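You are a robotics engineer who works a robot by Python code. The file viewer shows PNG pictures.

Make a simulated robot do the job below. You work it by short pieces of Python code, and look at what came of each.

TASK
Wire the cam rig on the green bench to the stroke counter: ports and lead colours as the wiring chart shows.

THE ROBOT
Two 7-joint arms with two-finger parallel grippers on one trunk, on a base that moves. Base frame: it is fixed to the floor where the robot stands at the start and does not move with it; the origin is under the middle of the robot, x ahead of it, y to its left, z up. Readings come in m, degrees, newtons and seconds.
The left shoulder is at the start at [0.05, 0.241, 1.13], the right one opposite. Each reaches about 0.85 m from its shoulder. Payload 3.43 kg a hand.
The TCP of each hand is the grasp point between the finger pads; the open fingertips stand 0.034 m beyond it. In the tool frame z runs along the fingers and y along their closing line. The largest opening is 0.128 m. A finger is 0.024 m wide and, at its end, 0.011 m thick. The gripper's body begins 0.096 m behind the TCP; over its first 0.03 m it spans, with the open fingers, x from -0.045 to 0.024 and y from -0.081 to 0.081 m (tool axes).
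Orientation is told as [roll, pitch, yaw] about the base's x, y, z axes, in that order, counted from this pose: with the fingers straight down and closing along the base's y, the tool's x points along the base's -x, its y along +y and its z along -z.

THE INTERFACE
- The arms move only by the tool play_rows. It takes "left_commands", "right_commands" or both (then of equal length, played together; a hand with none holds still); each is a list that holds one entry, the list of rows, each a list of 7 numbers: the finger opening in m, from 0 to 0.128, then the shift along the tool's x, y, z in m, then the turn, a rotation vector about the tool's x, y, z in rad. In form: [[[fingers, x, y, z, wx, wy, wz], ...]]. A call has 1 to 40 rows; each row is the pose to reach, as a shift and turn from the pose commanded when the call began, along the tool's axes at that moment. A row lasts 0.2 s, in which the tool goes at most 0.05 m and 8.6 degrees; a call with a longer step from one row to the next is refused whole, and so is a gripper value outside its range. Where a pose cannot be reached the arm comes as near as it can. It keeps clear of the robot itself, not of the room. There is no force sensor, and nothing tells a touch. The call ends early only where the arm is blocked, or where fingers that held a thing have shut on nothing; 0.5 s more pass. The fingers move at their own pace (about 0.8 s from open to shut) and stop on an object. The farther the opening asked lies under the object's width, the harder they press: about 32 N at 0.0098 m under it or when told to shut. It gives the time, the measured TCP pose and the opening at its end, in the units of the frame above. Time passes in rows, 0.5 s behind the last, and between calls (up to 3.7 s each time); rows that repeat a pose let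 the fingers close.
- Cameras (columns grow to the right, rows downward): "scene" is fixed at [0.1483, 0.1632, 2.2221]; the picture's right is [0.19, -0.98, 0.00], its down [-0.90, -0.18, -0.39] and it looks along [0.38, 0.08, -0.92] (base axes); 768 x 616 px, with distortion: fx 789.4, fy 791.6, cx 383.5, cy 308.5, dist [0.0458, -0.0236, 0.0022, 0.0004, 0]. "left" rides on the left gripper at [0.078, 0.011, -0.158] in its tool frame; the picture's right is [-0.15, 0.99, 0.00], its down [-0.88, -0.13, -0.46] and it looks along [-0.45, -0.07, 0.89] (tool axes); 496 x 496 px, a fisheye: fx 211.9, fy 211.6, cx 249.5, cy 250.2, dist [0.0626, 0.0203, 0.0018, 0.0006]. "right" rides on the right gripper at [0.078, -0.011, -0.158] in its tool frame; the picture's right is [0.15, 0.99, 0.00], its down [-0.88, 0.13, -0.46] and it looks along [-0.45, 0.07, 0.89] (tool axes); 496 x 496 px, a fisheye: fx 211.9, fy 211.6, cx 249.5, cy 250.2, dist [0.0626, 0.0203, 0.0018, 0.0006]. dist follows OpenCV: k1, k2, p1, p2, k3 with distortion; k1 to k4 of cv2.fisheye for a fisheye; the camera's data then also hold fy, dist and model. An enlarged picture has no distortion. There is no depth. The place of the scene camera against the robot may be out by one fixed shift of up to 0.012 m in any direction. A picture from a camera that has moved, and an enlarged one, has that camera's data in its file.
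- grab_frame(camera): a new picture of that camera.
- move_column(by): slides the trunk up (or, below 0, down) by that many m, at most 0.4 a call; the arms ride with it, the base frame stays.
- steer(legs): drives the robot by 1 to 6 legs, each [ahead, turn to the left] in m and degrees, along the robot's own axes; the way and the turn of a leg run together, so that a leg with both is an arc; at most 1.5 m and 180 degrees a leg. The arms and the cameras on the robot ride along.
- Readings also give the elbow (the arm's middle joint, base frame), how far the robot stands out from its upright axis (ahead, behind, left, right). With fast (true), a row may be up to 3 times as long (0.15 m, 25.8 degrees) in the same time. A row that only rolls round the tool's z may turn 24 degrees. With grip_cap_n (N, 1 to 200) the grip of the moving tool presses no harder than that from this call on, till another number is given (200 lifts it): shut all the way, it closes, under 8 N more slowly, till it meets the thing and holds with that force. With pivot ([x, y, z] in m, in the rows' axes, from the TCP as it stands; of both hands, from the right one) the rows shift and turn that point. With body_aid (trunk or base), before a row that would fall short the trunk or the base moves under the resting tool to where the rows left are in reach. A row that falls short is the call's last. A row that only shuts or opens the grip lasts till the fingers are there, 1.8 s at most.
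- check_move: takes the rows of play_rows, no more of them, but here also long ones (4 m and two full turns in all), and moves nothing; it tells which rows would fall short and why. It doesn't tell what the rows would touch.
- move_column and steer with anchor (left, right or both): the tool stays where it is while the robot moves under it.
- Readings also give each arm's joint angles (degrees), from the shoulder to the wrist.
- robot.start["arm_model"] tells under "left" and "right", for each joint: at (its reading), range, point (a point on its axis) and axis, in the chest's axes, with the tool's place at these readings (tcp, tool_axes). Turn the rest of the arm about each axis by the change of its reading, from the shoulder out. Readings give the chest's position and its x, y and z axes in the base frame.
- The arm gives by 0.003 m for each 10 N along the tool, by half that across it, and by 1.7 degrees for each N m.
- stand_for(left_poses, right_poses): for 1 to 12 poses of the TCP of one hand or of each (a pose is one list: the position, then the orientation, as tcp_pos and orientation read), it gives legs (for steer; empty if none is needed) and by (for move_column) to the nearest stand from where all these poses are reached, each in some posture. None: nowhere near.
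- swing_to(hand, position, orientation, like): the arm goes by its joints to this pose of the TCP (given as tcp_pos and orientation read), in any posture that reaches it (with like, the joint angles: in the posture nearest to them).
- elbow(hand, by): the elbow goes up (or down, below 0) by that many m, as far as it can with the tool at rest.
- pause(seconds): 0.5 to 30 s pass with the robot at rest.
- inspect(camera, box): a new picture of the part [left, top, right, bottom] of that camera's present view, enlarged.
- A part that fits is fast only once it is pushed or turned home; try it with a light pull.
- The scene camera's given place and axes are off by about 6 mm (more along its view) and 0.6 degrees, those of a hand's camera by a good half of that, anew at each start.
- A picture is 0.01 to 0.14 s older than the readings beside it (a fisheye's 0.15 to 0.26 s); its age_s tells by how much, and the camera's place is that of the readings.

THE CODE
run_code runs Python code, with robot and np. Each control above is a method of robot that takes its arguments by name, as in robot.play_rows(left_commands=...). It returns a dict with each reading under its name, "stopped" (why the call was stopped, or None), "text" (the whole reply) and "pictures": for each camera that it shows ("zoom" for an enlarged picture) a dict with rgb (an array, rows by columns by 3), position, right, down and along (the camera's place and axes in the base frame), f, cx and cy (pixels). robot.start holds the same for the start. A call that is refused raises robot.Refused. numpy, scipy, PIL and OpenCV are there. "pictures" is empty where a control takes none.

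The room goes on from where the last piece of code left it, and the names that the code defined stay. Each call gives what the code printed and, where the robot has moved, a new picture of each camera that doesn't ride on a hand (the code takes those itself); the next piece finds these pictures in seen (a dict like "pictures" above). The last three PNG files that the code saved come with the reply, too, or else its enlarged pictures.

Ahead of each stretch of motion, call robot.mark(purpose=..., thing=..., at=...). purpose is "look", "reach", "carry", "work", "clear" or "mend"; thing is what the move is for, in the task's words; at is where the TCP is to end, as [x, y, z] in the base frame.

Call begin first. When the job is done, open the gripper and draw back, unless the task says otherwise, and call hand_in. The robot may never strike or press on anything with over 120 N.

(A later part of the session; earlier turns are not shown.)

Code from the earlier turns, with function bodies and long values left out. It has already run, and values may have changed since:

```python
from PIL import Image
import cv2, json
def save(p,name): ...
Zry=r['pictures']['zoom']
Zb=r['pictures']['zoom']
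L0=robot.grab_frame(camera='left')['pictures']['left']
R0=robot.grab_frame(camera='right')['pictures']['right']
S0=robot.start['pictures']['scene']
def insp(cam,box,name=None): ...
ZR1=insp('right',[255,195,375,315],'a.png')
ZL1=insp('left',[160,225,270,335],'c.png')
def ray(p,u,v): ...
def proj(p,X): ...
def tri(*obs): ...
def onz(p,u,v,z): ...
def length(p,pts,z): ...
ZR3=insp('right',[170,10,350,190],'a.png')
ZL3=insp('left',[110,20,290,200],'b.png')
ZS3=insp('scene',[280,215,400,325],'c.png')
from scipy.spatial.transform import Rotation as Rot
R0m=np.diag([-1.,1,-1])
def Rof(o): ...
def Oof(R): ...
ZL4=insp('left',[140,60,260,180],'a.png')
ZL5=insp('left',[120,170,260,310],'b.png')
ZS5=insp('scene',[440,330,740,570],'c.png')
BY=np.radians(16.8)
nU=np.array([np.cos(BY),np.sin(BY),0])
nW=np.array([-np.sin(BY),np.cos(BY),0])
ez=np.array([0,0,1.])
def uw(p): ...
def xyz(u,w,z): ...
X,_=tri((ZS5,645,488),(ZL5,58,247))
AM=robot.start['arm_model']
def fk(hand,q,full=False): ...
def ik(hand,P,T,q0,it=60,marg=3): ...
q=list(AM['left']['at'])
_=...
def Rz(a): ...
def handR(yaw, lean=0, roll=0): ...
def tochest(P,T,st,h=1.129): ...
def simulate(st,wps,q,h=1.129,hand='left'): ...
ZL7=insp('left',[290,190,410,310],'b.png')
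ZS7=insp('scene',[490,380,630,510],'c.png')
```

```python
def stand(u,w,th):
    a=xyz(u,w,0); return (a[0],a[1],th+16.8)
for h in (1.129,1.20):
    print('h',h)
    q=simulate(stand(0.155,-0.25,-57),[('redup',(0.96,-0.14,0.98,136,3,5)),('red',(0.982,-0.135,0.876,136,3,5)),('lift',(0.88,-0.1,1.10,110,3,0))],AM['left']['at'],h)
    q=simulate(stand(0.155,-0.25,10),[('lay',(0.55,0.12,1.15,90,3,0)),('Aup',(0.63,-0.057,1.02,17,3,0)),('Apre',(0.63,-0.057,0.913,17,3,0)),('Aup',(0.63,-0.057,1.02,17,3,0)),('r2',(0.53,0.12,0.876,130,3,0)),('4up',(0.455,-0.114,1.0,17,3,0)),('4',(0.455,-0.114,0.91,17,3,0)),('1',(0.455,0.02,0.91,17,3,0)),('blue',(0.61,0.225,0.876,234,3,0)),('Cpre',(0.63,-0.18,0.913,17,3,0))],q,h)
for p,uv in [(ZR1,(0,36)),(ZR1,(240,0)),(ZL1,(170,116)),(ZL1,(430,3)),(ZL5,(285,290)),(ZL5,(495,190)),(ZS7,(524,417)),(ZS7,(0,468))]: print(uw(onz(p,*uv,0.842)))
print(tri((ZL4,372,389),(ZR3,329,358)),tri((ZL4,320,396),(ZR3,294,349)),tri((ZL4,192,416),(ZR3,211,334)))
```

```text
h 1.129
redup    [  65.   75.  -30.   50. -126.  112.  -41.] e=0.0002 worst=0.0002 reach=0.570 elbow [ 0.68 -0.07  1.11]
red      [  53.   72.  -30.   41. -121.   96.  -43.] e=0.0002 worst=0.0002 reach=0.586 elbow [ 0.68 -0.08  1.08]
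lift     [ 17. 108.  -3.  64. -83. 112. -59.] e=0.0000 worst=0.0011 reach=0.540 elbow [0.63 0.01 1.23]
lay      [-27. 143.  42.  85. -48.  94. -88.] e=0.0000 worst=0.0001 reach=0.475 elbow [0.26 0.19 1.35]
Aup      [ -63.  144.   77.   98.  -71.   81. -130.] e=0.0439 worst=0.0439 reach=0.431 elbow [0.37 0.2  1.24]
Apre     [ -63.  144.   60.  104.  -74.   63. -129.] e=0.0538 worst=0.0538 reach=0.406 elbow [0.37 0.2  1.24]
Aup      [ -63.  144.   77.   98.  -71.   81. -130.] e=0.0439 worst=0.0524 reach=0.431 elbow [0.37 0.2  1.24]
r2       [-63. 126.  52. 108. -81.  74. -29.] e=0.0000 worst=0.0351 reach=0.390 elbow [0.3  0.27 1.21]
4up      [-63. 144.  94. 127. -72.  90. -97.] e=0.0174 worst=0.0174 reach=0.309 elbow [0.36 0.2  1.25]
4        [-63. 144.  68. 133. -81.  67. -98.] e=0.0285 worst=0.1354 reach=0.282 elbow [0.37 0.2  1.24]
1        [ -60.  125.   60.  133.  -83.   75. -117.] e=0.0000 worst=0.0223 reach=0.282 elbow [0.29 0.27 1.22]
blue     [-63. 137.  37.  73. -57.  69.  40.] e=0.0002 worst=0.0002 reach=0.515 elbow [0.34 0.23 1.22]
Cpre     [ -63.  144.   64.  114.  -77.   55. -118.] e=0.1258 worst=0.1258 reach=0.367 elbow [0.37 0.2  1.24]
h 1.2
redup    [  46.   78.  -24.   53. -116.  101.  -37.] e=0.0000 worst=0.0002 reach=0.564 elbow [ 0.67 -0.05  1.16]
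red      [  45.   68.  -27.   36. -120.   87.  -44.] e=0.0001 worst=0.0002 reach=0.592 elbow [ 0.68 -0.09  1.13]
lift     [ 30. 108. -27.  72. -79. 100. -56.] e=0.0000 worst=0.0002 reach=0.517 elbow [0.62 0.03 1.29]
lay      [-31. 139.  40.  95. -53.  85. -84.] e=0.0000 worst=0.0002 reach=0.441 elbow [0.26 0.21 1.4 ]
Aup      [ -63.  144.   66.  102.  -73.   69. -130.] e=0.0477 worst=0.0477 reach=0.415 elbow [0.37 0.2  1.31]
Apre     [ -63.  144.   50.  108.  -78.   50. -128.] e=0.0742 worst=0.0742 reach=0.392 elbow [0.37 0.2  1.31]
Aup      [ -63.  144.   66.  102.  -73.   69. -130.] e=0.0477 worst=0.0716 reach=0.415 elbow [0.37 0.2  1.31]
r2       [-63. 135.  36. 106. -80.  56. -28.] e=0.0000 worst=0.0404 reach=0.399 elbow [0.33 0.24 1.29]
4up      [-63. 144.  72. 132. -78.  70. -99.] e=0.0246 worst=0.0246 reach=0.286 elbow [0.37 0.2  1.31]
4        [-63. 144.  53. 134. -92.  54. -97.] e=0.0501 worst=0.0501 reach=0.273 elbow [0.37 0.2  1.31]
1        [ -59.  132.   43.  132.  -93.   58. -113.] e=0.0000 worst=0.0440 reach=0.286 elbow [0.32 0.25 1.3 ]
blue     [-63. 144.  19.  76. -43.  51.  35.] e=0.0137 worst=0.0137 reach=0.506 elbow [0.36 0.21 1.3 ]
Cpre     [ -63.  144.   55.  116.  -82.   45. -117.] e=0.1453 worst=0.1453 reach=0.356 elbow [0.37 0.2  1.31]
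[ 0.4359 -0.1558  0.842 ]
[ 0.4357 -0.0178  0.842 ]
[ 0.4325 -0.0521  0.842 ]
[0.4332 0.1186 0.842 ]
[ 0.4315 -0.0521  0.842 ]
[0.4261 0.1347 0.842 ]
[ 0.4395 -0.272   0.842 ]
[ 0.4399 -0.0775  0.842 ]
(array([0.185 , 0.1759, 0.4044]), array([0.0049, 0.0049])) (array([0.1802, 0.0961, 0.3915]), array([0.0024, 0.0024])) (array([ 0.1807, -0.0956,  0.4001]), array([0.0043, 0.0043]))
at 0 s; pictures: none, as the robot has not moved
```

```python
import scipy.ndimage as ndi
from scipy.optimize import least_squares
def projN(p,X):
    d=np.asarray(X,float).reshape(-1,3)-p['position']
    c=d@np.array([p['right'],p['down'],p['along']]).T
    return np.c_[c[:,0]/c[:,2]*p['f']+p['cx'],c[:,1]/c[:,2]*p['f']+p['cy']]
def zoom_at(cam,X,half=42,full=None,name=None):
    full=full or (S0 if cam=='scene' else robot.grab_frame(camera=cam)['pictures'][cam])
    c=proj(full,X); H,W=full['rgb'].shape[:2]
    hx=half*W/H if cam=='scene' else half
    c=np.clip(c,[hx,half],[W-hx,H-half])
    return insp(cam,[c[0]-hx,c[1]-half,c[0]+hx,c[1]+half],name)
def rectify(p,C,e1,e2,half,res):
    g=np.arange(-round(half/res),round(half/res)+1)*res
    A,B=np.meshgrid(g,g); X=C+A[...,None]*e1+B[...,None]*e2
    uv=projN(p,X).reshape(len(g),len(g),2).astype(np.float32)
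    return cv2.remap(p['rgb'],uv[...,0],uv[...,1],cv2.INTER_CUBIC),g
def find_ring(p,C,search=0.015):
    res=0.0002
    im,g=rectify(p,C,-nW,-ez,search+0.011,res)
    t=np.arange(-52,53)*res; rr=np.hypot(*np.meshgrid(t,t))
    T=ndi.gaussian_filter(((rr<0.0085)&(rr>0.0035)).astype(np.float32),2)
    m=cv2.matchTemplate(im[...,0].astype(np.float32),T,cv2.TM_CCOEFF_NORMED)
    j,i=np.unravel_index(m.argmax(),m.shape)
    X=C-nW*g[i+52]-ez*g[j+52]
    return projN(p,X)[0],m.max(),rectify(p,X,-nW,-ez,0.02,res)[0]
PORT={'1':np.array([0.4594,0.1601,0.8808]),'2':np.array([0.4728,0.1176,0.8788]),'3':np.array([0.4867,0.0749,0.8765]),'4':np.array([0.5005,0.0314,0.8741]),'A':np.array([0.6441,0.1352,0.8913]),'B':np.array([0.663,0.0758,0.8891]),'C':np.array([0.6819,0.016,0.8874])}
VIEWS={}; OBS=[]
def camR(p):
    M=np.array([p['right'],p['down'],p['along']]).T
    U,_,V=np.linalg.svd(M); return U@V
def add_obs(view,cam,p,name,uv,sig=1.0):
    global OBS
    VIEWS[view]=(cam,np.array(p['position']),camR(p))
    d=camR(p).T@ray(p,*uv)[1]
    OBS=[o for o in OBS if not(o[0]==view and o[1]==name)]+[(view,name,d,sig/p['f'])]
tiles=[]
for view,cam,full,names in (('S','scene',S0,'1234ABC'),('R0','right',R0,'1234ABC'),('L0','left',L0,'1234')):
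    row=[]
    for n in names:
        z=zoom_at(cam,PORT[n],52 if cam=='scene' else 42,full)
        uv,s,t=find_ring(z,PORT[n],0.02); print(view,n,uv,round(float(s),2),z['f']); row.append(t); add_obs(view,cam,z,n,uv,0.5)
    row+= [row[0]*0]*(7-len(row)); tiles.append(np.hstack(row))
Image.fromarray(np.vstack(tiles)).save('a.png')
ZLb=zoom_at('left',np.array([0.535,0.38,0.85]),42,L0); ZRb=zoom_at('right',np.array([0.535,0.38,0.85]),25,R0)
Image.fromarray(np.hstack([ZLb['rgb'],ZRb['rgb']])).resize((1984,992),Image.LANCZOS).save('b.png')
ZSy=zoom_at('scene',np.array([0.945,0.2,0.848]),52,name='c.png')
```

```text
S 1 [401.8686 300.5815] 0.85 4673.7
S 2 [399.4305 297.8762] 0.84 4676.6
S 3 [400.8981 300.7843] 0.84 4696.2
S 4 [399.5019 303.8497] 0.83 4692.5
S A [392.0432 303.4821] 0.86 4670.8
S B [391.4042 308.8582] 0.87 4681.6
S C [391.1475 308.1792] 0.86 4681.6
R0 1 [233.5125 264.5158] 0.85 1005.8
R0 2 [239.0587 264.371 ] 0.85 1077.8
R0 3 [245.4492 264.755 ] 0.84 1141.6
R0 4 [249.2959 260.6629] 0.84 1182.7
R0 A [234.017  228.9677] 0.89 1107.4
R0 B [244.8037 233.5099] 0.88 1156.4
R0 C [250.2786 236.7916] 0.88 1173.2
L0 1 [261.1591 236.7754] 0.84 1200.2
L0 2 [266.4857 230.7273] 0.84 1171.7
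L0 3 [265.0395 228.1541] 0.83 1132.9
L0 4 [267.7742 229.142 ] 0.83 1087.1
at 0 s; pictures: a.png, b.png, c.png
```

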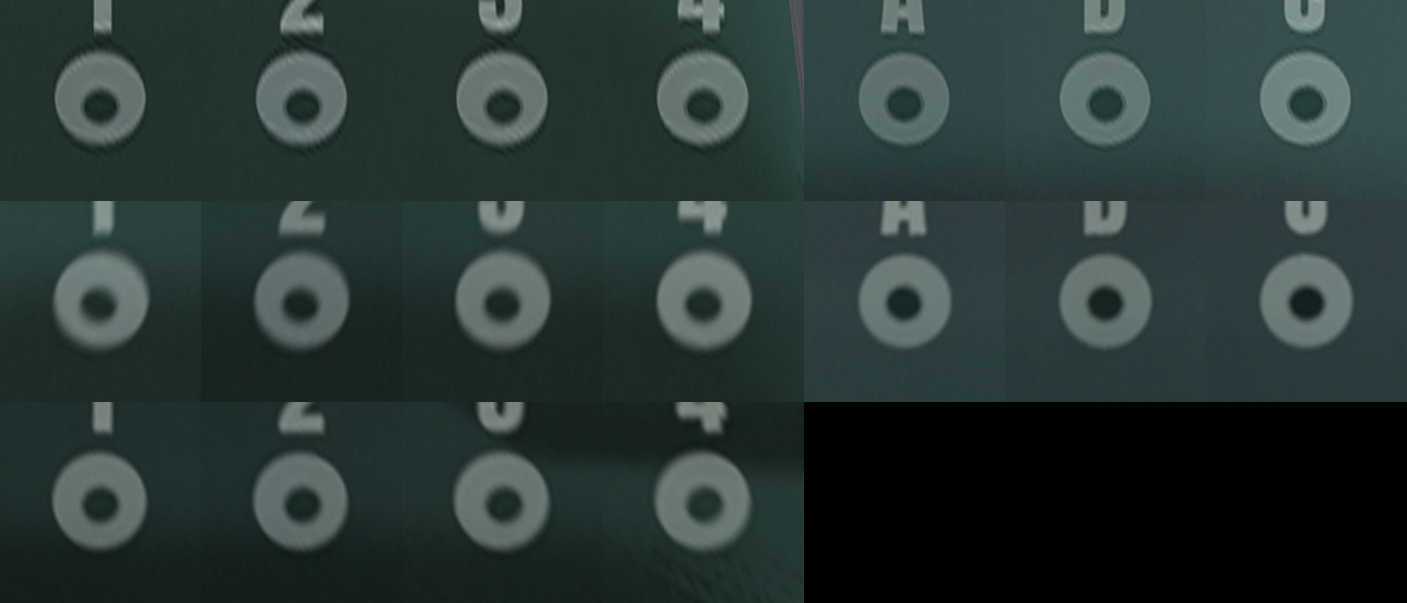

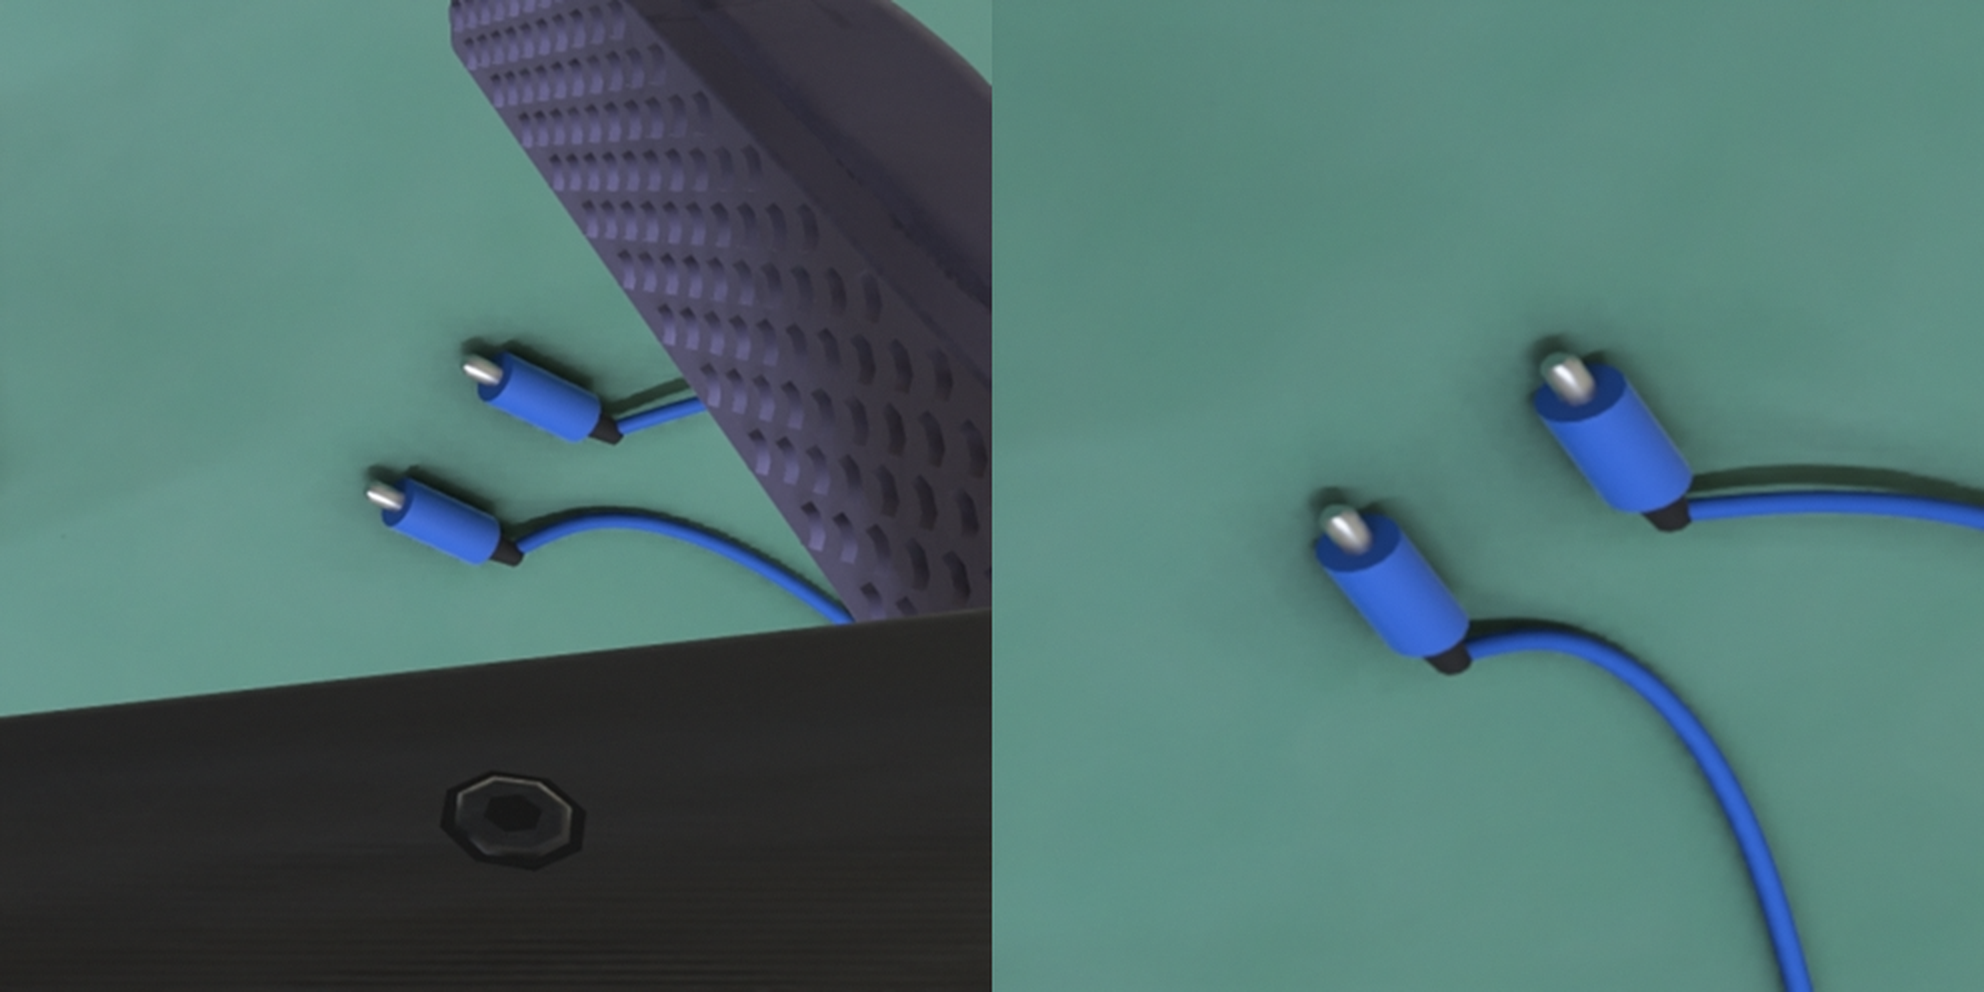

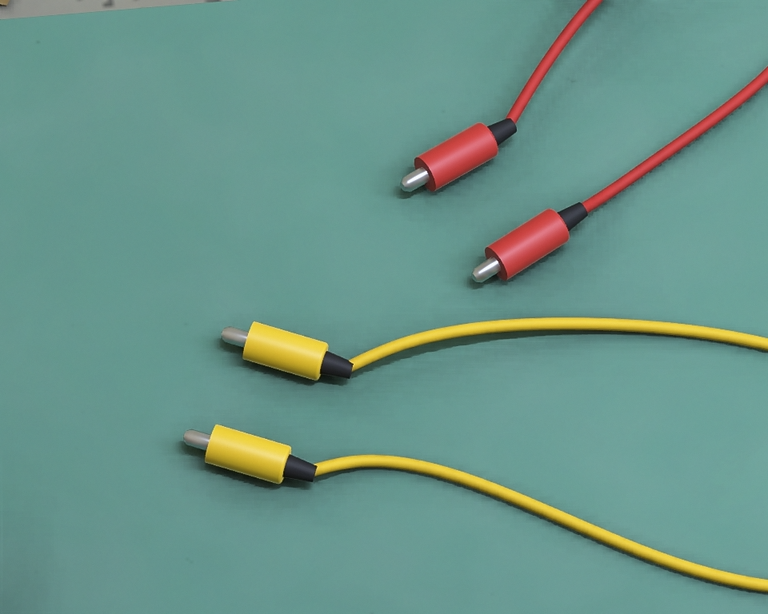

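```python
def cmask(rgb,col):
    a=rgb.astype(float); r,g,b=a[...,0],a[...,1],a[...,2]
    if col=='red': return (r>1.35*g+8)&(r>1.2*b)
    if col=='yellow': return (r>1.5*b+10)&(g>1.3*b+8)&(r>0.95*g)
    if col=='blue': return (b>1.3*g+8)&(b>1.7*r)
def find_body(p,X,col):
    c=proj(p,X); sc=p['f']/((X-p['position'])@p['along'])
    m=cmask(p['rgb'],col).astype(np.uint8)
    k=max(3,int(0.0055*sc))|1
    mo=cv2.morphologyEx(m,cv2.MORPH_OPEN,cv2.getStructuringElement(cv2.MORPH_ELLIPSE,(k,k)))
    n,lab,st,cen=cv2.connectedComponentsWithStats(mo)
    i=1+np.argmin(np.linalg.norm(cen[1:]-c,axis=1))
    mm=m&cv2.dilate((lab==i).astype(np.uint8),cv2.getStructuringElement(cv2.MORPH_ELLIPSE,(k+4,k+4)))
    hull=cv2.convexHull(np.argwhere(mm)[:,::-1].astype(np.int32).copy()); M=cv2.moments(hull)
    return np.array([M['m10'],M['m01']])/M['m00'],hull[:,0]
PTS={'b1':np.array([0.519,0.392,0.85]),'b2':np.array([0.553,0.369,0.85]),'r1':np.array([1.01,0.186,0.848]),'r2':np.array([0.981,0.157,0.848]),'y1':np.array([0.923,0.231,0.848]),'y2':np.array([0.882,0.236,0.848])}
COL={'b':'blue','r':'red','y':'yellow'}; ONB=set(PTS)
for view,cam,z,ns in (('S','scene',Zb,['b1','b2']),('S','scene',ZSy,['r1','r2','y1','y2']),('L0','left',ZLb,['b1','b2']),('R0','right',ZRb,['b1','b2'])):
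    for n in ns:
        uv,h=find_body(z,PTS[n],COL[n[0]]); print(view,n,uv); add_obs(view,cam,z,n,uv,0.8)
EST={}
def BA(verbose=True):
    cams=['scene','left','right']; views=[v for v in VIEWS if VIEWS[v][0]!='scene']
    pn=[n for n in PTS if any(o[1]==n for o in OBS)]
    x0=np.r_[np.zeros(18+6*len(views)),PORT['1'],BY,0.045,PORT['A'],BY,0.0625,0.85,np.ravel([PTS[n] for n in pn])]
    def unpack(x):
        C={c:x[6*i:6*i+6] for i,c in enumerate(cams)}; V={v:x[18+6*i:24+6*i] for i,v in enumerate(views)}
        k=18+6*len(views); P={}; D=[]
        for ns in ('1234','ABC'):
            d=x[k:k+5]; k+=5; D.append(d)
            for i,n in enumerate(ns): P[n]=d[:3]+i*d[4]*np.array([np.sin(d[3]),-np.cos(d[3]),0])
        zp=x[k];k+=1
        for n in pn: P[n]=x[k:k+3];k+=3
        return C,V,P,D,zp
    def res(x):
        C,V,P,D,zp=unpack(x); r=[]; pose={}
        for v,(cam,o,R) in VIEWS.items():
            d=C[cam]+V.get(v,0); pose[v]=(o+R@d[:3],R@cv2.Rodrigues(d[3:])[0])
        for v,n,d,s in OBS:
            o,R=pose[v]; c=R.T@(P[n]-o); r+=list((c[:2]/c[2]-d[:2]/d[2])/s)
        for c in cams: r+=list(C[c][:3]/(0.008 if c=='scene' else 0.002))+list(C[c][3:]/np.radians(0.45 if c=='scene' else 0.25))
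        for v in views: r+=list(V[v][:3]/0.0006)+list(V[v][3:]/np.radians(0.12))
        for n in pn:
            if n in ONB: r.append((P[n][2]-zp)/0.0002)
        return np.array(r)
    s=least_squares(res,x0,x_scale=0.001,loss='soft_l1',f_scale=3)
    C,V,P,D,zp=unpack(s.x); sd=unpack(np.sqrt(np.diag(np.linalg.pinv(s.jac.T@s.jac))))
    EST.update(C=C,V=V,P=P,D=D,zp=zp)
    for n in PORT: PORT[n]=P[n].copy()
    for n in pn: PTS[n]=P[n].copy()
    if verbose:
        print('cost',s.cost,'nobs',len(OBS),'maxres',np.abs(s.fun[:2*len(OBS)]).max(),OBS[np.abs(s.fun[:2*len(OBS)]).argmax()//2][:2])
        for c in cams: print(c,C[c][:3]*1000,np.degrees(C[c][3:]))
        for v in views[-4:]: print(v,V[v][:3]*1000,np.degrees(V[v][3:]))
        for d,e in zip(D,sd[3]): print('dev',uw(d[:3]),np.degrees(d[3]),d[4],'sd',e[:3])
        print('zp',zp,sd[4])
        for n in pn: print(n,P[n],uw(P[n]))
def corr(p,cam,view=None):
    d=EST['C'][cam]+EST['V'].get(view,0); R=camR(p); q=dict(p); q['position']=p['position']+R@d[:3]; R=R@cv2.Rodrigues(d[3:])[0]
    q['right'],q['down'],q['along']=R.T; return q
BA()
print('edge',uw(onz(corr(ZS7,'scene'),524,417,EST['zp']-0.008)),uw(onz(corr(ZS7,'scene'),0,468,EST['zp']-0.008)))
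```

```text
S b1 [375.7738 361.6981]
S b2 [484.5223 265.9927]
S r1 [456.5146 155.7151]
S r2 [527.7276 243.0533]
S y1 [284.7945 350.7502]
S y2 [247.382  453.8458]
L0 b1 [269.4024 198.995 ]
L0 b2 [220.4715 260.8678]
R0 b1 [312.2391 221.0134]
R0 b2 [202.3556 294.7925]
cost 6.534421362672288 nobs 28 maxres 0.9419068723738664 ('S', '2')
scene [-0.1287  3.5132 -1.6182] [-0.0972 -0.1439 -0.0196]
left [-0.4541  1.0838 -2.4526] [-0.308  -0.242  -0.0143]
right [ 0.4131 -0.7518  2.6751] [ 0.1873  0.0001 -0.026 ]
R0 [ 0.0371 -0.0672  0.2216] [ 0.0422  0.     -0.006 ]
L0 [-0.0408  0.0961 -0.2056] [-0.0668 -0.0537 -0.0033]
dev [0.4819 0.0203 0.8865] 16.83447452151431 0.04413066481013136 sd [0.0024 0.0019 0.0037]
dev [ 0.6524 -0.0546  0.8873] 16.650386781333886 0.062112429133562914 sd [0.0032 0.0021 0.004 ]
zp 0.8546216523069127 0.004479459799571158
b1 [0.5159 0.3944 0.8546] [0.6079 0.2285 0.8546]
b2 [0.5491 0.371  0.8546] [0.6329 0.1965 0.8546]
r1 [0.9974 0.1901 0.8546] [ 1.0098 -0.1063  0.8546]
r2 [0.9683 0.1611 0.8546] [ 0.9736 -0.1257  0.8546]
y1 [0.9117 0.2342 0.8546] [ 0.9405 -0.0394  0.8546]
y2 [0.8711 0.2395 0.8546] [ 0.9032 -0.0225  0.8546]
edge [ 0.4331 -0.2663  0.8466] [ 0.4333 -0.0727  0.8466]
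at 0 s; pictures: none, as the robot has not moved
```

```python
LAST=robot.start
def show(r):
    global LAST; LAST=r
    for k in ('stopped','clock','left_tcp_pos','left_orientation','left_opening','left_joint angles','left_elbow','robot x, y, heading','chest position'): print(k,r.get(k))
    print('uw',uw(np.array(r['left_tcp_pos'])))
robot.mark(purpose='reach',thing='red lead',at=[0.968,0.161,0.883])
r=robot.move_column(by=0.07); print(r['text'])
r=robot.steer(legs=[[0,-43.3],[0.288,0]]); print(r['text']); LAST=r
print(uw(np.array(r['chest position'])))
L1=robot.grab_frame(camera='left')['pictures']['left']; R1=robot.grab_frame(camera='right')['pictures']['right']
Image.fromarray(np.hstack([L1['rgb'],R1['rgb']])).resize((1984,992),Image.LANCZOS).save('c.png')
```

```text
clock: 1.4
left_tcp_pos: [0.2868, 0.2374, 1.2177]
left_orientation: [-0.2, 0.0, 0.0]
left_opening: 0.1278
left_joint angles: [-10.4, 129.8, 50.5, 118.2, -38.6, 96.6, -126.4]
left_elbow: [0.1024, 0.4682, 1.4065]
right_tcp_pos: [0.4394, -0.0388, 1.2021]
right_orientation: [-0.1, 0.0, -0.1]
right_opening: 0.1279
right_joint angles: [116.5, 14.1, -82.6, 78.0, 113.3, -107.9, 69.4]
right_elbow: [0.3213, -0.294, 1.3401]
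trunk travel left (down, up): [-0.371, 0.03]
robot x, y, heading: [-0.0005, -0.0006, -0.1]
stands out: [0.484, 0.28, 0.541, 0.361]
chest position: [0.0007, -0.0003, 1.1999]
chest axes: [[1.0, 0.0, -0.0002], [0.0, 1.0, -0.0001], [0.0002, 0.0001, 1.0]]
clock: 5.5
left_tcp_pos: [0.5832, -0.2144, 1.2186]
left_orientation: [0.0, 0.0, -42.8]
left_opening: 0.1278
left_joint angles: [-10.4, 129.9, 50.5, 118.2, -38.6, 96.6, -126.5]
left_elbow: [0.6026, 0.0794, 1.4069]
right_tcp_pos: [0.5053, -0.5212, 1.2023]
right_orientation: [0.1, 0.0, -42.8]
right_opening: 0.1279
right_joint angles: [116.5, 14.0, -82.5, 78.0, 113.4, -108.0, 69.5]
right_elbow: [0.2435, -0.6317, 1.3387]
trunk travel left (down, up): [-0.371, 0.03]
robot x, y, heading: [0.2106, -0.196, -42.9]
stands out: [0.483, 0.28, 0.541, 0.361]
chest position: [0.2104, -0.1956, 1.2001]
chest axes: [[0.7339, -0.6793, 0.0009], [0.6793, 0.7339, 0.0], [-0.0007, 0.0006, 1.0]]
[ 0.1449 -0.2481  1.2001]
at 5 s; pictures: scene, c.png
```

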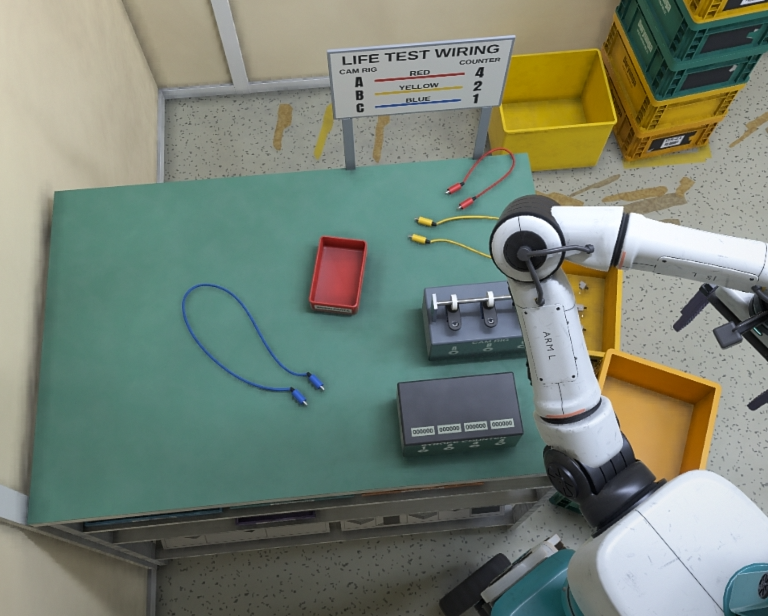

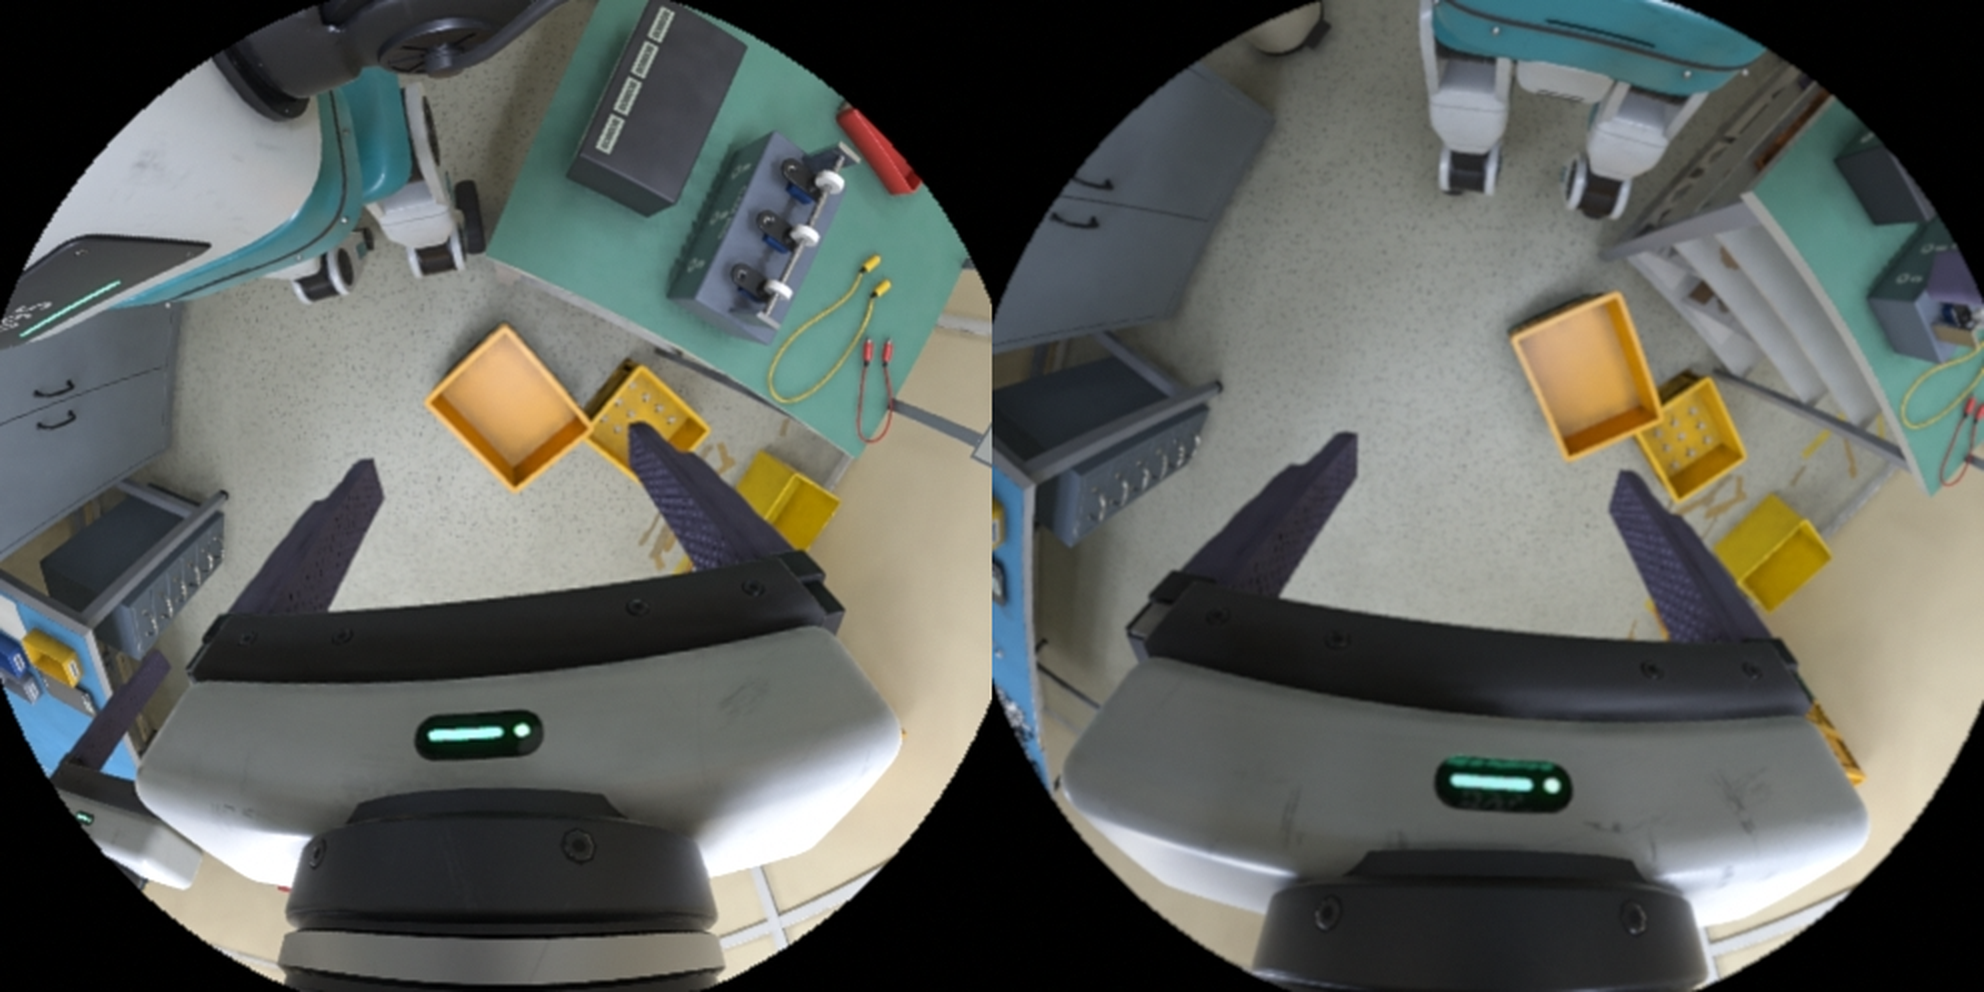

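```python
def observe(view,cam,names,out='a.png',search=0.008):
    full=S0 if cam=='scene' else robot.grab_frame(camera=cam)['pictures'][cam]
    tiles=[]; zs={}
    for n in names:
        X=PORT[n] if n in PORT else PTS[n]
        z=zoom_at(cam,X,52 if cam=='scene' else 38,corr(full,cam)); zc=corr(z,cam); zs[n]=z
        try:
            if n in PORT:
                uv,s,t=find_ring(zc,X,search); t=cv2.resize(t,(300,300))
                if s<0.7: print('skip',n,s); tiles.append(t); continue
            else:
                uv,h=find_body(zc,X,COL[n[0]]); s=1
                t=z['rgb'].copy(); cv2.polylines(t,[h],True,(255,255,255),1)
                hw=int(min(240,0.03*z['f']/((X-z['position'])@z['along'])))
                t=cv2.resize(cv2.getRectSubPix(t,(2*hw,2*hw),tuple(map(float,uv))),(300,300),interpolation=cv2.INTER_CUBIC)
            print(view,n,uv-proj(zc,X),round(float(s),2),z['f']); tiles.append(t); add_obs(view,cam,z,n,uv,0.8)
        except Exception as e: print('fail',n,e)
    if tiles and out: Image.fromarray(np.hstack(tiles)).save(out)
    return full,zs
observe('L1','left',['A','B','C','r1','r2','y1','y2'])
observe('R1','right',['B','C','r2'],'b.png')
BA()
CMD={}
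def setcmd(hand,c=None,r=None):
    r=r or LAST
    P=np.array(r[hand+'_tcp_pos']); o=r[hand+'_orientation']
    CMD[hand]=np.r_[P,o[2],0,0] if c is None else np.array(c,float)
setcmd('left');setcmd('right')
def curve(pts,blend=0.04):
    pts=[np.array(p,float) for p in pts]; out=[pts[0]]
    for i in range(1,len(pts)-1):
        a,b,c=pts[i-1:i+2]
        fa=min(0.5,blend/max(1e-6,np.linalg.norm((a-b)[:3]))); fc=min(0.5,blend/max(1e-6,np.linalg.norm((c-b)[:3])))
        p=b+(a-b)*fa; q=b+(c-b)*fc
        out+=[(1-t)**2*p+2*t*(1-t)*b+t*t*q for t in np.linspace(0,1,15)]
    return np.array(out+[pts[-1]])
def plan(hand,wps,v=0.04,w=8.0,blend=0.04,n=None):
    C=curve([CMD[hand]]+list(wps),blend); d=np.diff(C,axis=0)
    s=np.r_[0,np.cumsum(np.maximum(np.linalg.norm(d[:,:3],axis=1)/v,np.linalg.norm(d[:,3:],axis=1)/w)+1e-9)]
    if n is None: n=int(np.ceil(s[-1]+(1.0 if s[-1]>1 else 0)))
    sp=np.ones(n)
    if n>2: sp[0]=sp[-1]=0.5
    t=np.cumsum(sp)/sp.sum()*s[-1]
    return np.array([np.interp(t,s,C[:,k]) for k in range(6)]).T
def torows(hand,path,grip):
    c0=CMD[hand]; Rc=handR(*c0[3:]); g=np.broadcast_to(grip,len(path))
    return [[float(gi)]+[float(x) for x in np.r_[Rc.T@(c[:3]-c0[:3]),Rot.from_matrix(Rc.T@handR(*c[3:])).as_rotvec()]] for c,gi in zip(path,g)]
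def check(path,grip=0.04,hand='left'):
    print(len(path),robot.check_move(**{hand+'_commands':[torows(hand,path,grip)]})['text'])
def go(path,grip,**kw):
    r=robot.play_rows(left_commands=[torows('left',path,grip)],**kw); CMD['left']=np.array(path[-1]); show(r)
    print('err mm',(np.array(r['left_tcp_pos'])-CMD['left'][:3])*1000,'deg',np.degrees(Rot.from_matrix(Rof(r['left_orientation'])@handR(*CMD['left'][3:]).T).as_rotvec()))
    if r['stopped']: print(r['text'])
    return r
def W(u,w,z,yaw,lean=0,roll=0): return np.r_[xyz(u,w,z),yaw,lean,roll]
zc=corr(ZSy,'scene'); a=onz(zc,473,278,EST['zp']); b=onz(zc,586,208,EST['zp']); print('r2 yaw',np.degrees(np.arctan2(*(a-b)[[1,0]])),np.linalg.norm(a-b))
Rg=handR(136,3,5); G=PTS['r2']-Rg@np.array([-0.002,0,0.029])
pre=np.r_[G-Rg[:,2]*0.06,136,3,5]
pL=plan('left',[W(0.80,-0.17,1.13,100,2,3),pre],blend=0.12); check(pL)
check(np.vstack([pL,np.r_[G,136,3,5]]))
base=np.r_[LAST['robot x, y, heading'][:2],0]; hd=LAST['robot x, y, heading'][2]
pR=plan('right',[np.r_[base+Rz(hd)@[0.32,-0.25,1.05],hd,0,-50]],n=len(pL)); check(pR,0.128,'right')
```

```text
L1 A [ 0.4465 -4.9636] 0.88 596.1
L1 B [ 0.3994 -5.9861] 0.89 726.2
L1 C [ 0.0643 -5.9726] 0.88 864.8
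L1 r1 [ 0.5822 -1.3251] 1.0 560.7
L1 r2 [ 1.077  -2.1994] 1.0 606.2
L1 y1 [ 1.0794 -1.9348] 1.0 282.0
L1 y2 [ 1.348  -2.3448] 1.0 293.5
R1 B [-0.3177 -2.3419] 0.89 307.4
R1 C [-0.1287 -1.8229] 0.88 289.3
R1 r2 [ 2.4501 -2.9275] 1.0 539.3
cost 9.40043437403675 nobs 38 maxres 0.943440237505404 ('S', '2')
scene [-1.1872  6.7976  1.5412] [-0.0007 -0.0866  0.0581]
left [-0.2557  0.9966 -2.2146] [-0.3726 -0.2599  0.0169]
right [ 1.4419 -0.6859  2.0671] [ 0.2791 -0.0537  0.0871]
R0 [ 0.0867 -0.0735  0.2039] [ 0.0359  0.0153 -0.0096]
L0 [-0.0987  0.015  -0.3057] [-0.0467 -0.0738  0.0511]
L1 [0.0756 0.0735 0.1146] [-0.0307  0.0157 -0.0471]
R1 [ 0.0396  0.0121 -0.0267] [ 0.0246 -0.0277  0.0297]
dev [0.481  0.0207 0.8883] 16.738758511175593 0.04396433265599874 sd [0.0019 0.0019 0.0023]
dev [ 0.6511 -0.0543  0.8886] 16.559385333720215 0.06189884136812309 sd [0.0024 0.002  0.0023]
zp 0.8566450847432363 0.0025555509581131714
b1 [0.5151 0.3935 0.8566] [0.6069 0.2278 0.8566]
b2 [0.5482 0.3701 0.8567] [0.6317 0.1958 0.8567]
r1 [0.995  0.1891 0.8566] [ 1.0072 -0.1065  0.8566]
r2 [0.9659 0.1604 0.8567] [ 0.971  -0.1256  0.8567]
y1 [0.9095 0.2333 0.8567] [ 0.9381 -0.0395  0.8567]
y2 [0.869  0.2387 0.8567] [ 0.9009 -0.0226  0.8567]
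r2 yaw 135.8497977512744 0.04751244356622954
25 every row is in reach
26 every row is in reach
25 every row is in reach
at 5 s; pictures: scene, b.png
```

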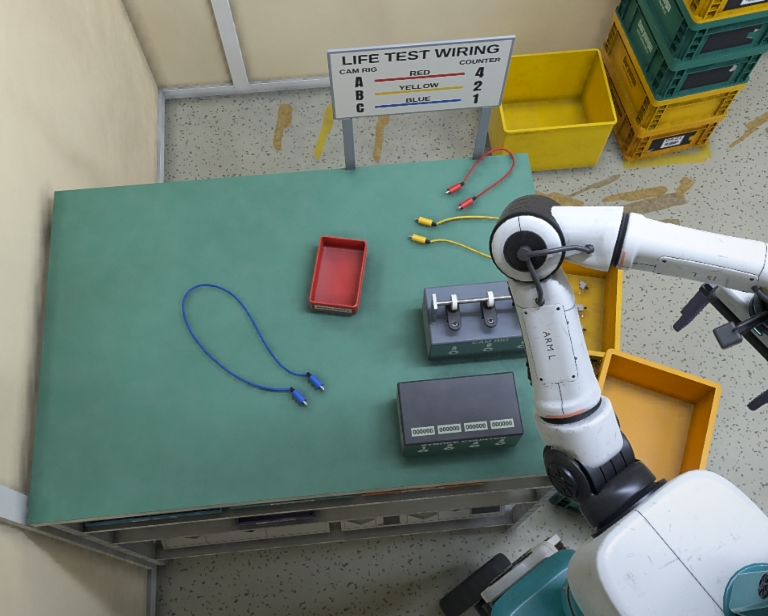

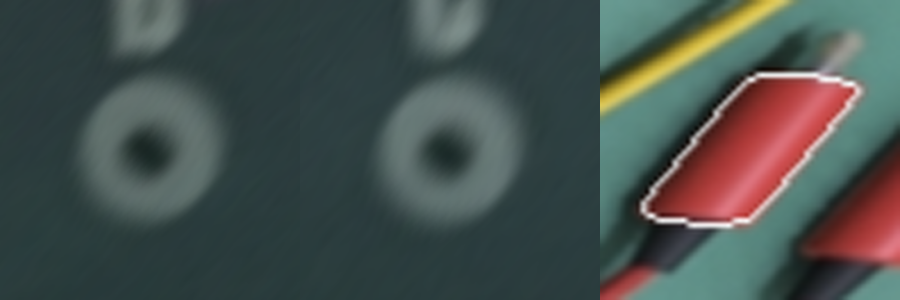

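```python
pR=plan('right',[np.r_[base+Rz(hd)@[0.29,-0.25,1.05],hd,0,-50]],n=len(pL)); check(pR,0.128,'right')
robot.mark(purpose='reach',thing='red lead',at=[float(x) for x in G])
gr=np.interp(np.arange(len(pL)),[0,12],[0.128,0.034])
r=go(pL,gr,right_commands=[torows('right',pR,0.128)]); CMD['right']=pR[-1]
print(r['text'])
full,zs=observe('L2','left',['r2','r1'],'b.png'); Image.fromarray(full['rgb']).resize((992,992),Image.LANCZOS).save('a.png'); save(zs['r2'],'c.png')
```

```text
25 every row is in reach
stopped None
clock 11.8
left_tcp_pos [0.9651, 0.1509, 0.9475]
left_orientation [-5.3, -3.1, 136.3]
left_opening 0.0339
left_joint angles [35.4, 75.2, -11.5, 46.0, -122.1, 97.5, -41.9]
left_elbow [0.6591, 0.1208, 1.1442]
robot x, y, heading [0.2111, -0.1965, -42.9]
chest position [0.2103, -0.1968, 1.2028]
uw [ 0.9675 -0.1345  0.9475]
err mm [-0.1661  0.7314  2.4024] deg [ 0.2886 -0.1218  0.0227]
clock: 11.8
left_tcp_pos: [0.9651, 0.1509, 0.9475]
left_orientation: [-5.3, -3.1, 136.3]
left_opening: 0.0339
left_joint angles: [35.4, 75.2, -11.5, 46.0, -122.1, 97.5, -41.9]
left_elbow: [0.6591, 0.1208, 1.1442]
right_tcp_pos: [0.254, -0.5769, 1.0501]
right_orientation: [49.7, -0.1, -43.1]
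right_opening: 0.1279
right_joint angles: [82.2, 100.4, -82.9, 127.5, 137.4, -68.5, 17.4]
right_elbow: [-0.1499, -0.61, 1.2121]
left joints allow a turn about the tool's z of: [130.0, -220.0]
right joints allow a turn about the tool's z of: [160.0, -190.0]
trunk travel left (down, up): [-0.371, 0.03]
robot x, y, heading: [0.2111, -0.1965, -42.9]
stands out: [0.428, 0.28, 0.823, 0.61]
chest position: [0.2103, -0.1968, 1.2028]
chest axes: [[0.7339, -0.6793, 0.0001], [0.6793, 0.7339, 0.0], [0.0, 0.0, 1.0]]
L2 r2 [ 5.7544 14.2934] 1.0 1323.6
L2 r1 [3.6701 3.9622] 1.0 1300.4
at 12 s; pictures: scene, b.png, a.png, c.png
```

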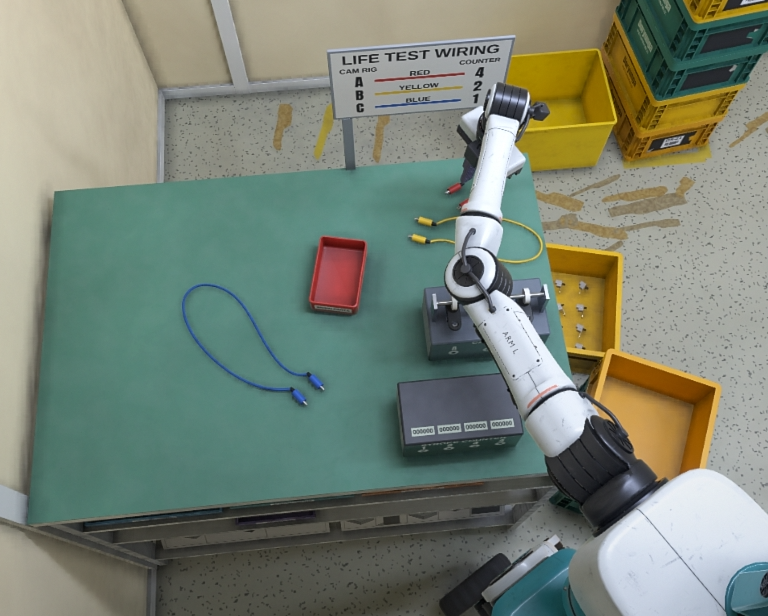

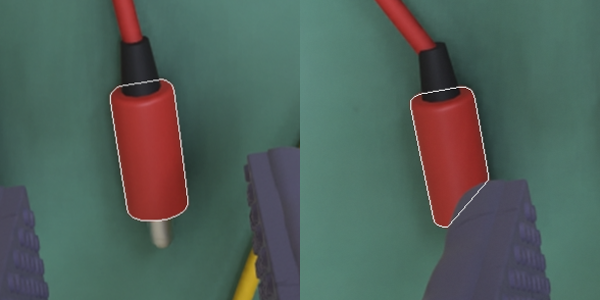

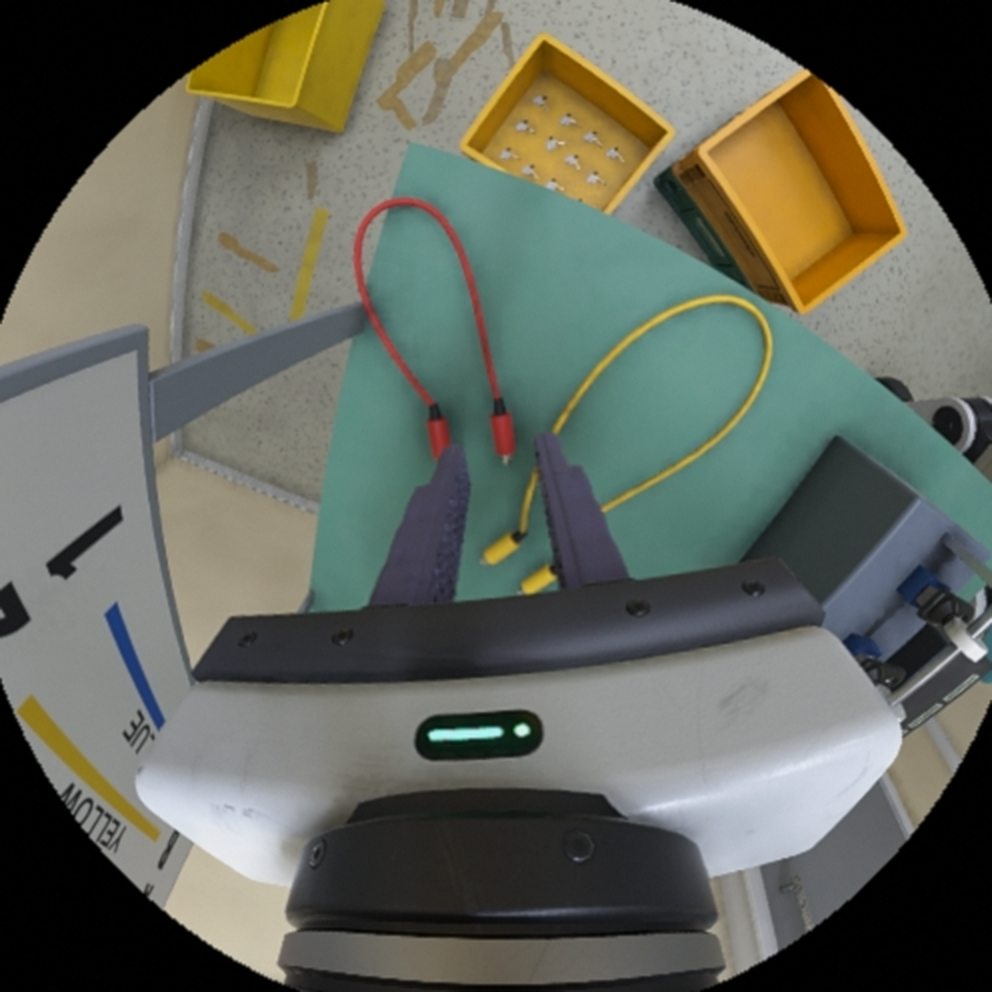

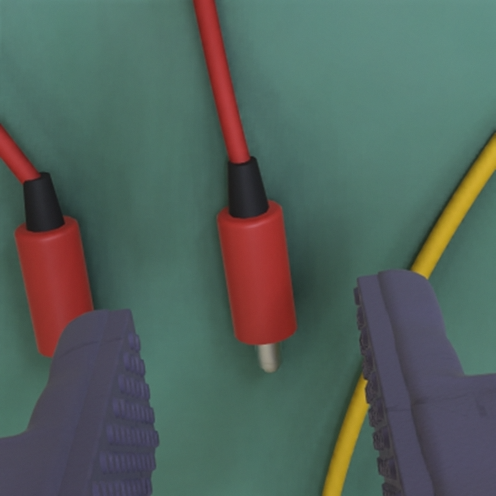

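```python
OBS=[o for o in OBS if not(o[0]=='L2' and o[1]=='r1')]
Zr2=zs['r2']
observe('L2','left',['y1'],'b.png')
BA()
RB,LB=0.0075,0.028
def circ(C,a,r,n=48):
    e1=np.cross(a,ez); e1/=np.linalg.norm(e1); e2=np.cross(a,e1); t=np.linspace(0,2*np.pi,n)
    return C+r*(np.cos(t)[:,None]*e1+np.sin(t)[:,None]*e2)
def axis(yaw,pitch=0):
    y,p=np.radians([yaw,pitch]); return np.array([np.cos(y)*np.cos(p),np.sin(y)*np.cos(p),np.sin(p)])
DIRS=np.array([[np.cos(t),np.sin(t)] for t in np.linspace(0,2*np.pi,72,endpoint=False)])
def supp(p,C,a,rb,lb): return (projN(p,np.vstack([circ(C+a*lb/2,a,rb),circ(C-a*lb/2,a,rb)]))@DIRS.T).max(0)
def fit_flat(p,X,col,yaw,z=None):
    z=EST['zp'] if z is None else z
    uv,h=find_body(p,X,col); S=(h@DIRS.T).max(0); X=onz(p,*uv,z)
    s=least_squares(lambda x:supp(p,np.r_[x[:2],z],axis(x[2]),x[3],x[4])-S,[X[0],X[1],yaw,RB,LB],x_scale=[.001,.001,1,.001,.001],loss='soft_l1')
    return s.x,np.std(s.fun)
print(fit_flat(corr(Zr2,'left','L2'),PTS['r2'],'red',136))
for n,y in (('r2',136),('r1',132),('y1',84),('y2',84)): print(n,fit_flat(corr(ZSy,'scene'),PTS[n],COL[n[0]],y))
for n,y in (('b1',234),('b2',234)): print(n,fit_flat(corr(Zb,'scene'),PTS[n],COL[n[0]],y))
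zc=corr(Zr2,'left','L2'); a=axis(136)
print('tip',(onz(zc,269.5,373,EST['zp'])-PTS['r2'])@a,'back',(onz(zc,240,160,EST['zp'])-PTS['r2'])@a)
def toolcam(p,r=None,cam='left'):
    r=r or LAST; q=corr(p,cam); Rt=Rof(r[cam+'_orientation'])
    q['position']=Rt.T@(q['position']-np.array(r[cam+'_tcp_pos']))
    for k in ('right','down','along'): q[k]=Rt.T@q[k]
    return q
tc=toolcam(Zr2); print(tc['position'],tc['right'],tc['down'],tc['along'])
for uv in [(132,310),(358,278),(157,440)]: print(onz(tc,*uv,0.034))
tc0=toolcam(ZL7,robot.start); print(tc0['position'],tc0['along'],[onz(tc0,*uv,0.034) for uv in [(84,121),(84,190)]])
tc0=toolcam(ZL1,robot.start); print([onz(tc0,*uv,0.034) for uv in [(141,20),(166,103)]])
print('plug in tool',Rof(LAST['left_orientation']).T@(PTS['r2']-LAST['left_tcp_pos']))
```

```text
L2 y1 [1.1648 3.9548] 1.0 1339.6
cost 13.522814478993565 nobs 40 maxres 0.9427639175943626 ('S', '2')
scene [1.8728 5.2702 1.0307] [-0.1237 -0.253   0.0646]
left [-0.0552 -0.0173 -3.3401] [-0.3729 -0.2852 -0.1002]
right [ 2.3564 -1.5504  1.9796] [ 0.3298 -0.0667  0.023 ]
L0 [-0.0599 -0.1214 -0.175 ] [ 0.0232 -0.0429  0.0754]
L1 [0.1029 0.0464 0.2693] [-0.0437 -0.0321 -0.0603]
R1 [ 0.0209 -0.0166  0.0119] [ 0.0236 -0.0361 -0.001 ]
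L2 [-0.0479  0.0732 -0.3619] [-0.0574  0.0131 -0.0374]
dev [0.4796 0.0216 0.8881] 16.776650417321033 0.04395131133967338 sd [0.0008 0.0007 0.0019]
dev [ 0.6497 -0.0531  0.8881] 16.58076704799544 0.06187119687612082 sd [0.0007 0.0007 0.0019]
zp 0.8555963912751673 0.0020909173407452014
b1 [0.5135 0.3945 0.8556] [0.6056 0.2292 0.8556]
b2 [0.5466 0.371  0.8556] [0.6305 0.1972 0.8556]
r1 [0.9931 0.1903 0.8556] [ 1.0057 -0.1049  0.8556]
r2 [0.9637 0.1616 0.8557] [ 0.9692 -0.1239  0.8557]
y1 [0.9081 0.2344 0.8555] [ 0.9371 -0.0381  0.8555]
y2 [0.8673 0.2398 0.8556] [ 0.8996 -0.0211  0.8556]
(array([  0.9634,   0.1617, 135.3446,  -0.0062,   0.0255]), np.float64(0.42626935980413605))
r2 (array([  0.9638,   0.1616, 136.488 ,   0.0062,   0.0256]), np.float64(0.5076360539646837))
r1 (array([  0.9929,   0.1905, 133.8332,   0.0061,   0.0256]), np.float64(0.5000904692294031))
y1 (array([ 0.9078,  0.2344, 82.0944,  0.006 ,  0.0259]), np.float64(0.49279416056358033))
y2 (array([ 0.8673,  0.2397, 82.4943,  0.0061,  0.0257]), np.float64(0.4538530626263257))
b1 (array([  0.5133,   0.3944, 234.3572,   0.0062,   0.0257]), np.float64(0.6353753076522832))
b2 (array([  0.5465,   0.371 , 234.3214,   0.0061,   0.0257]), np.float64(0.5045969477228488))
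tip 0.022600097817060988 back -0.02274996276350575
[ 0.0798  0.0127 -0.1608] [-0.1479  0.989   0.0038] [-0.8781 -0.1295 -0.4607] [-0.4551 -0.0714  0.8875]
[ 0.0127 -0.0157  0.034 ]
[0.0127 0.0195 0.034 ]
[-0.0099 -0.0158  0.034 ]
[ 0.0786  0.0115 -0.1618] [-0.4559 -0.0679  0.8874] [array([0.0107, 0.0654, 0.034 ]), array([-0.0113,  0.0654,  0.034 ])]
[array([ 0.0111, -0.0629,  0.034 ]), array([-0.0114, -0.063 ,  0.034 ])]
plug in tool [-0.0034  0.0018  0.0923]
at 12 s; pictures: b.png
```

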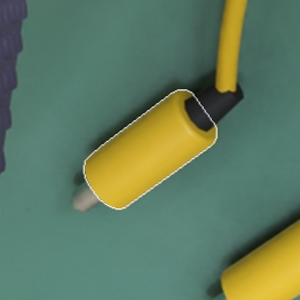

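```python
def tcp_from_cam(p):
    # nominal mount
    return p['position'],camR(p)
for p,rr in ((L0,robot.start),(Zr2,LAST)):
    Rt=Rof(rr['left_orientation']); print(Rt.T@(p['position']-rr['left_tcp_pos']),(Rt.T@camR(p)).T.ravel())
Rt=Rof([0,0,-42.8]); print(Rt.T@(L1['position']-[0.5832,-0.2144,1.2186]),(Rt.T@camR(L1)).T.ravel())
Rt=handR(*CMD['left'][3:]); print('vs cmd',Rt.T@(Zr2['position']-CMD['left'][:3]),(Rt.T@camR(Zr2)).T.ravel())
def fkw(r,hand='left'):
    P,T=fk(hand,r[hand+'_joint angles']); A=np.array(r['chest axes']).T; return A@P+r['chest position'],A@T
for p,rr in ((L0,robot.start),(Zr2,LAST)):
    P,Rt=fkw(rr); print('vs fk',P,Rt.T@(p['position']-P),(Rt.T@camR(p)).T.ravel())
Rg=handR(135.6,3,2.5)
G=PTS['r2']-Rg@np.array([-0.003,0.001,0.0295]); print(G)
check(plan('left',[np.r_[G,135.6,3,2.5]],v=0.015))
```

```text
[ 0.0771  0.0113 -0.1588] [-0.1432  0.9897 -0.0035 -0.881  -0.1291 -0.4551 -0.4509 -0.0621  0.8904]
[ 0.0783  0.0126 -0.1578] [-0.1471  0.9891 -0.0015 -0.8807 -0.1317 -0.4549 -0.4502 -0.0656  0.8905]
[ 0.0778  0.0113 -0.158 ] [-0.1451  0.9894 -0.0008 -0.8806 -0.1295 -0.4558 -0.4511 -0.0654  0.8901]
vs cmd [ 0.0778  0.0127 -0.1599] [-0.1467  0.9892  0.0033 -0.8799 -0.129  -0.4573 -0.452  -0.0699  0.8893]
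vs fk [0.2866 0.2387 1.148 ] [ 0.0771  0.0117 -0.1597] [-0.1428  0.9898  0.0004 -0.8812 -0.127  -0.4553 -0.4506 -0.0653  0.8903]
vs fk [0.965  0.1494 0.9483] [ 0.0775  0.0116 -0.1568] [-0.1464  0.9893 -0.0003 -0.8804 -0.1305 -0.4558 -0.4511 -0.0664  0.8901]
[0.9667 0.1582 0.8851]
6 every row is in reach
at 12 s; pictures: scene
```

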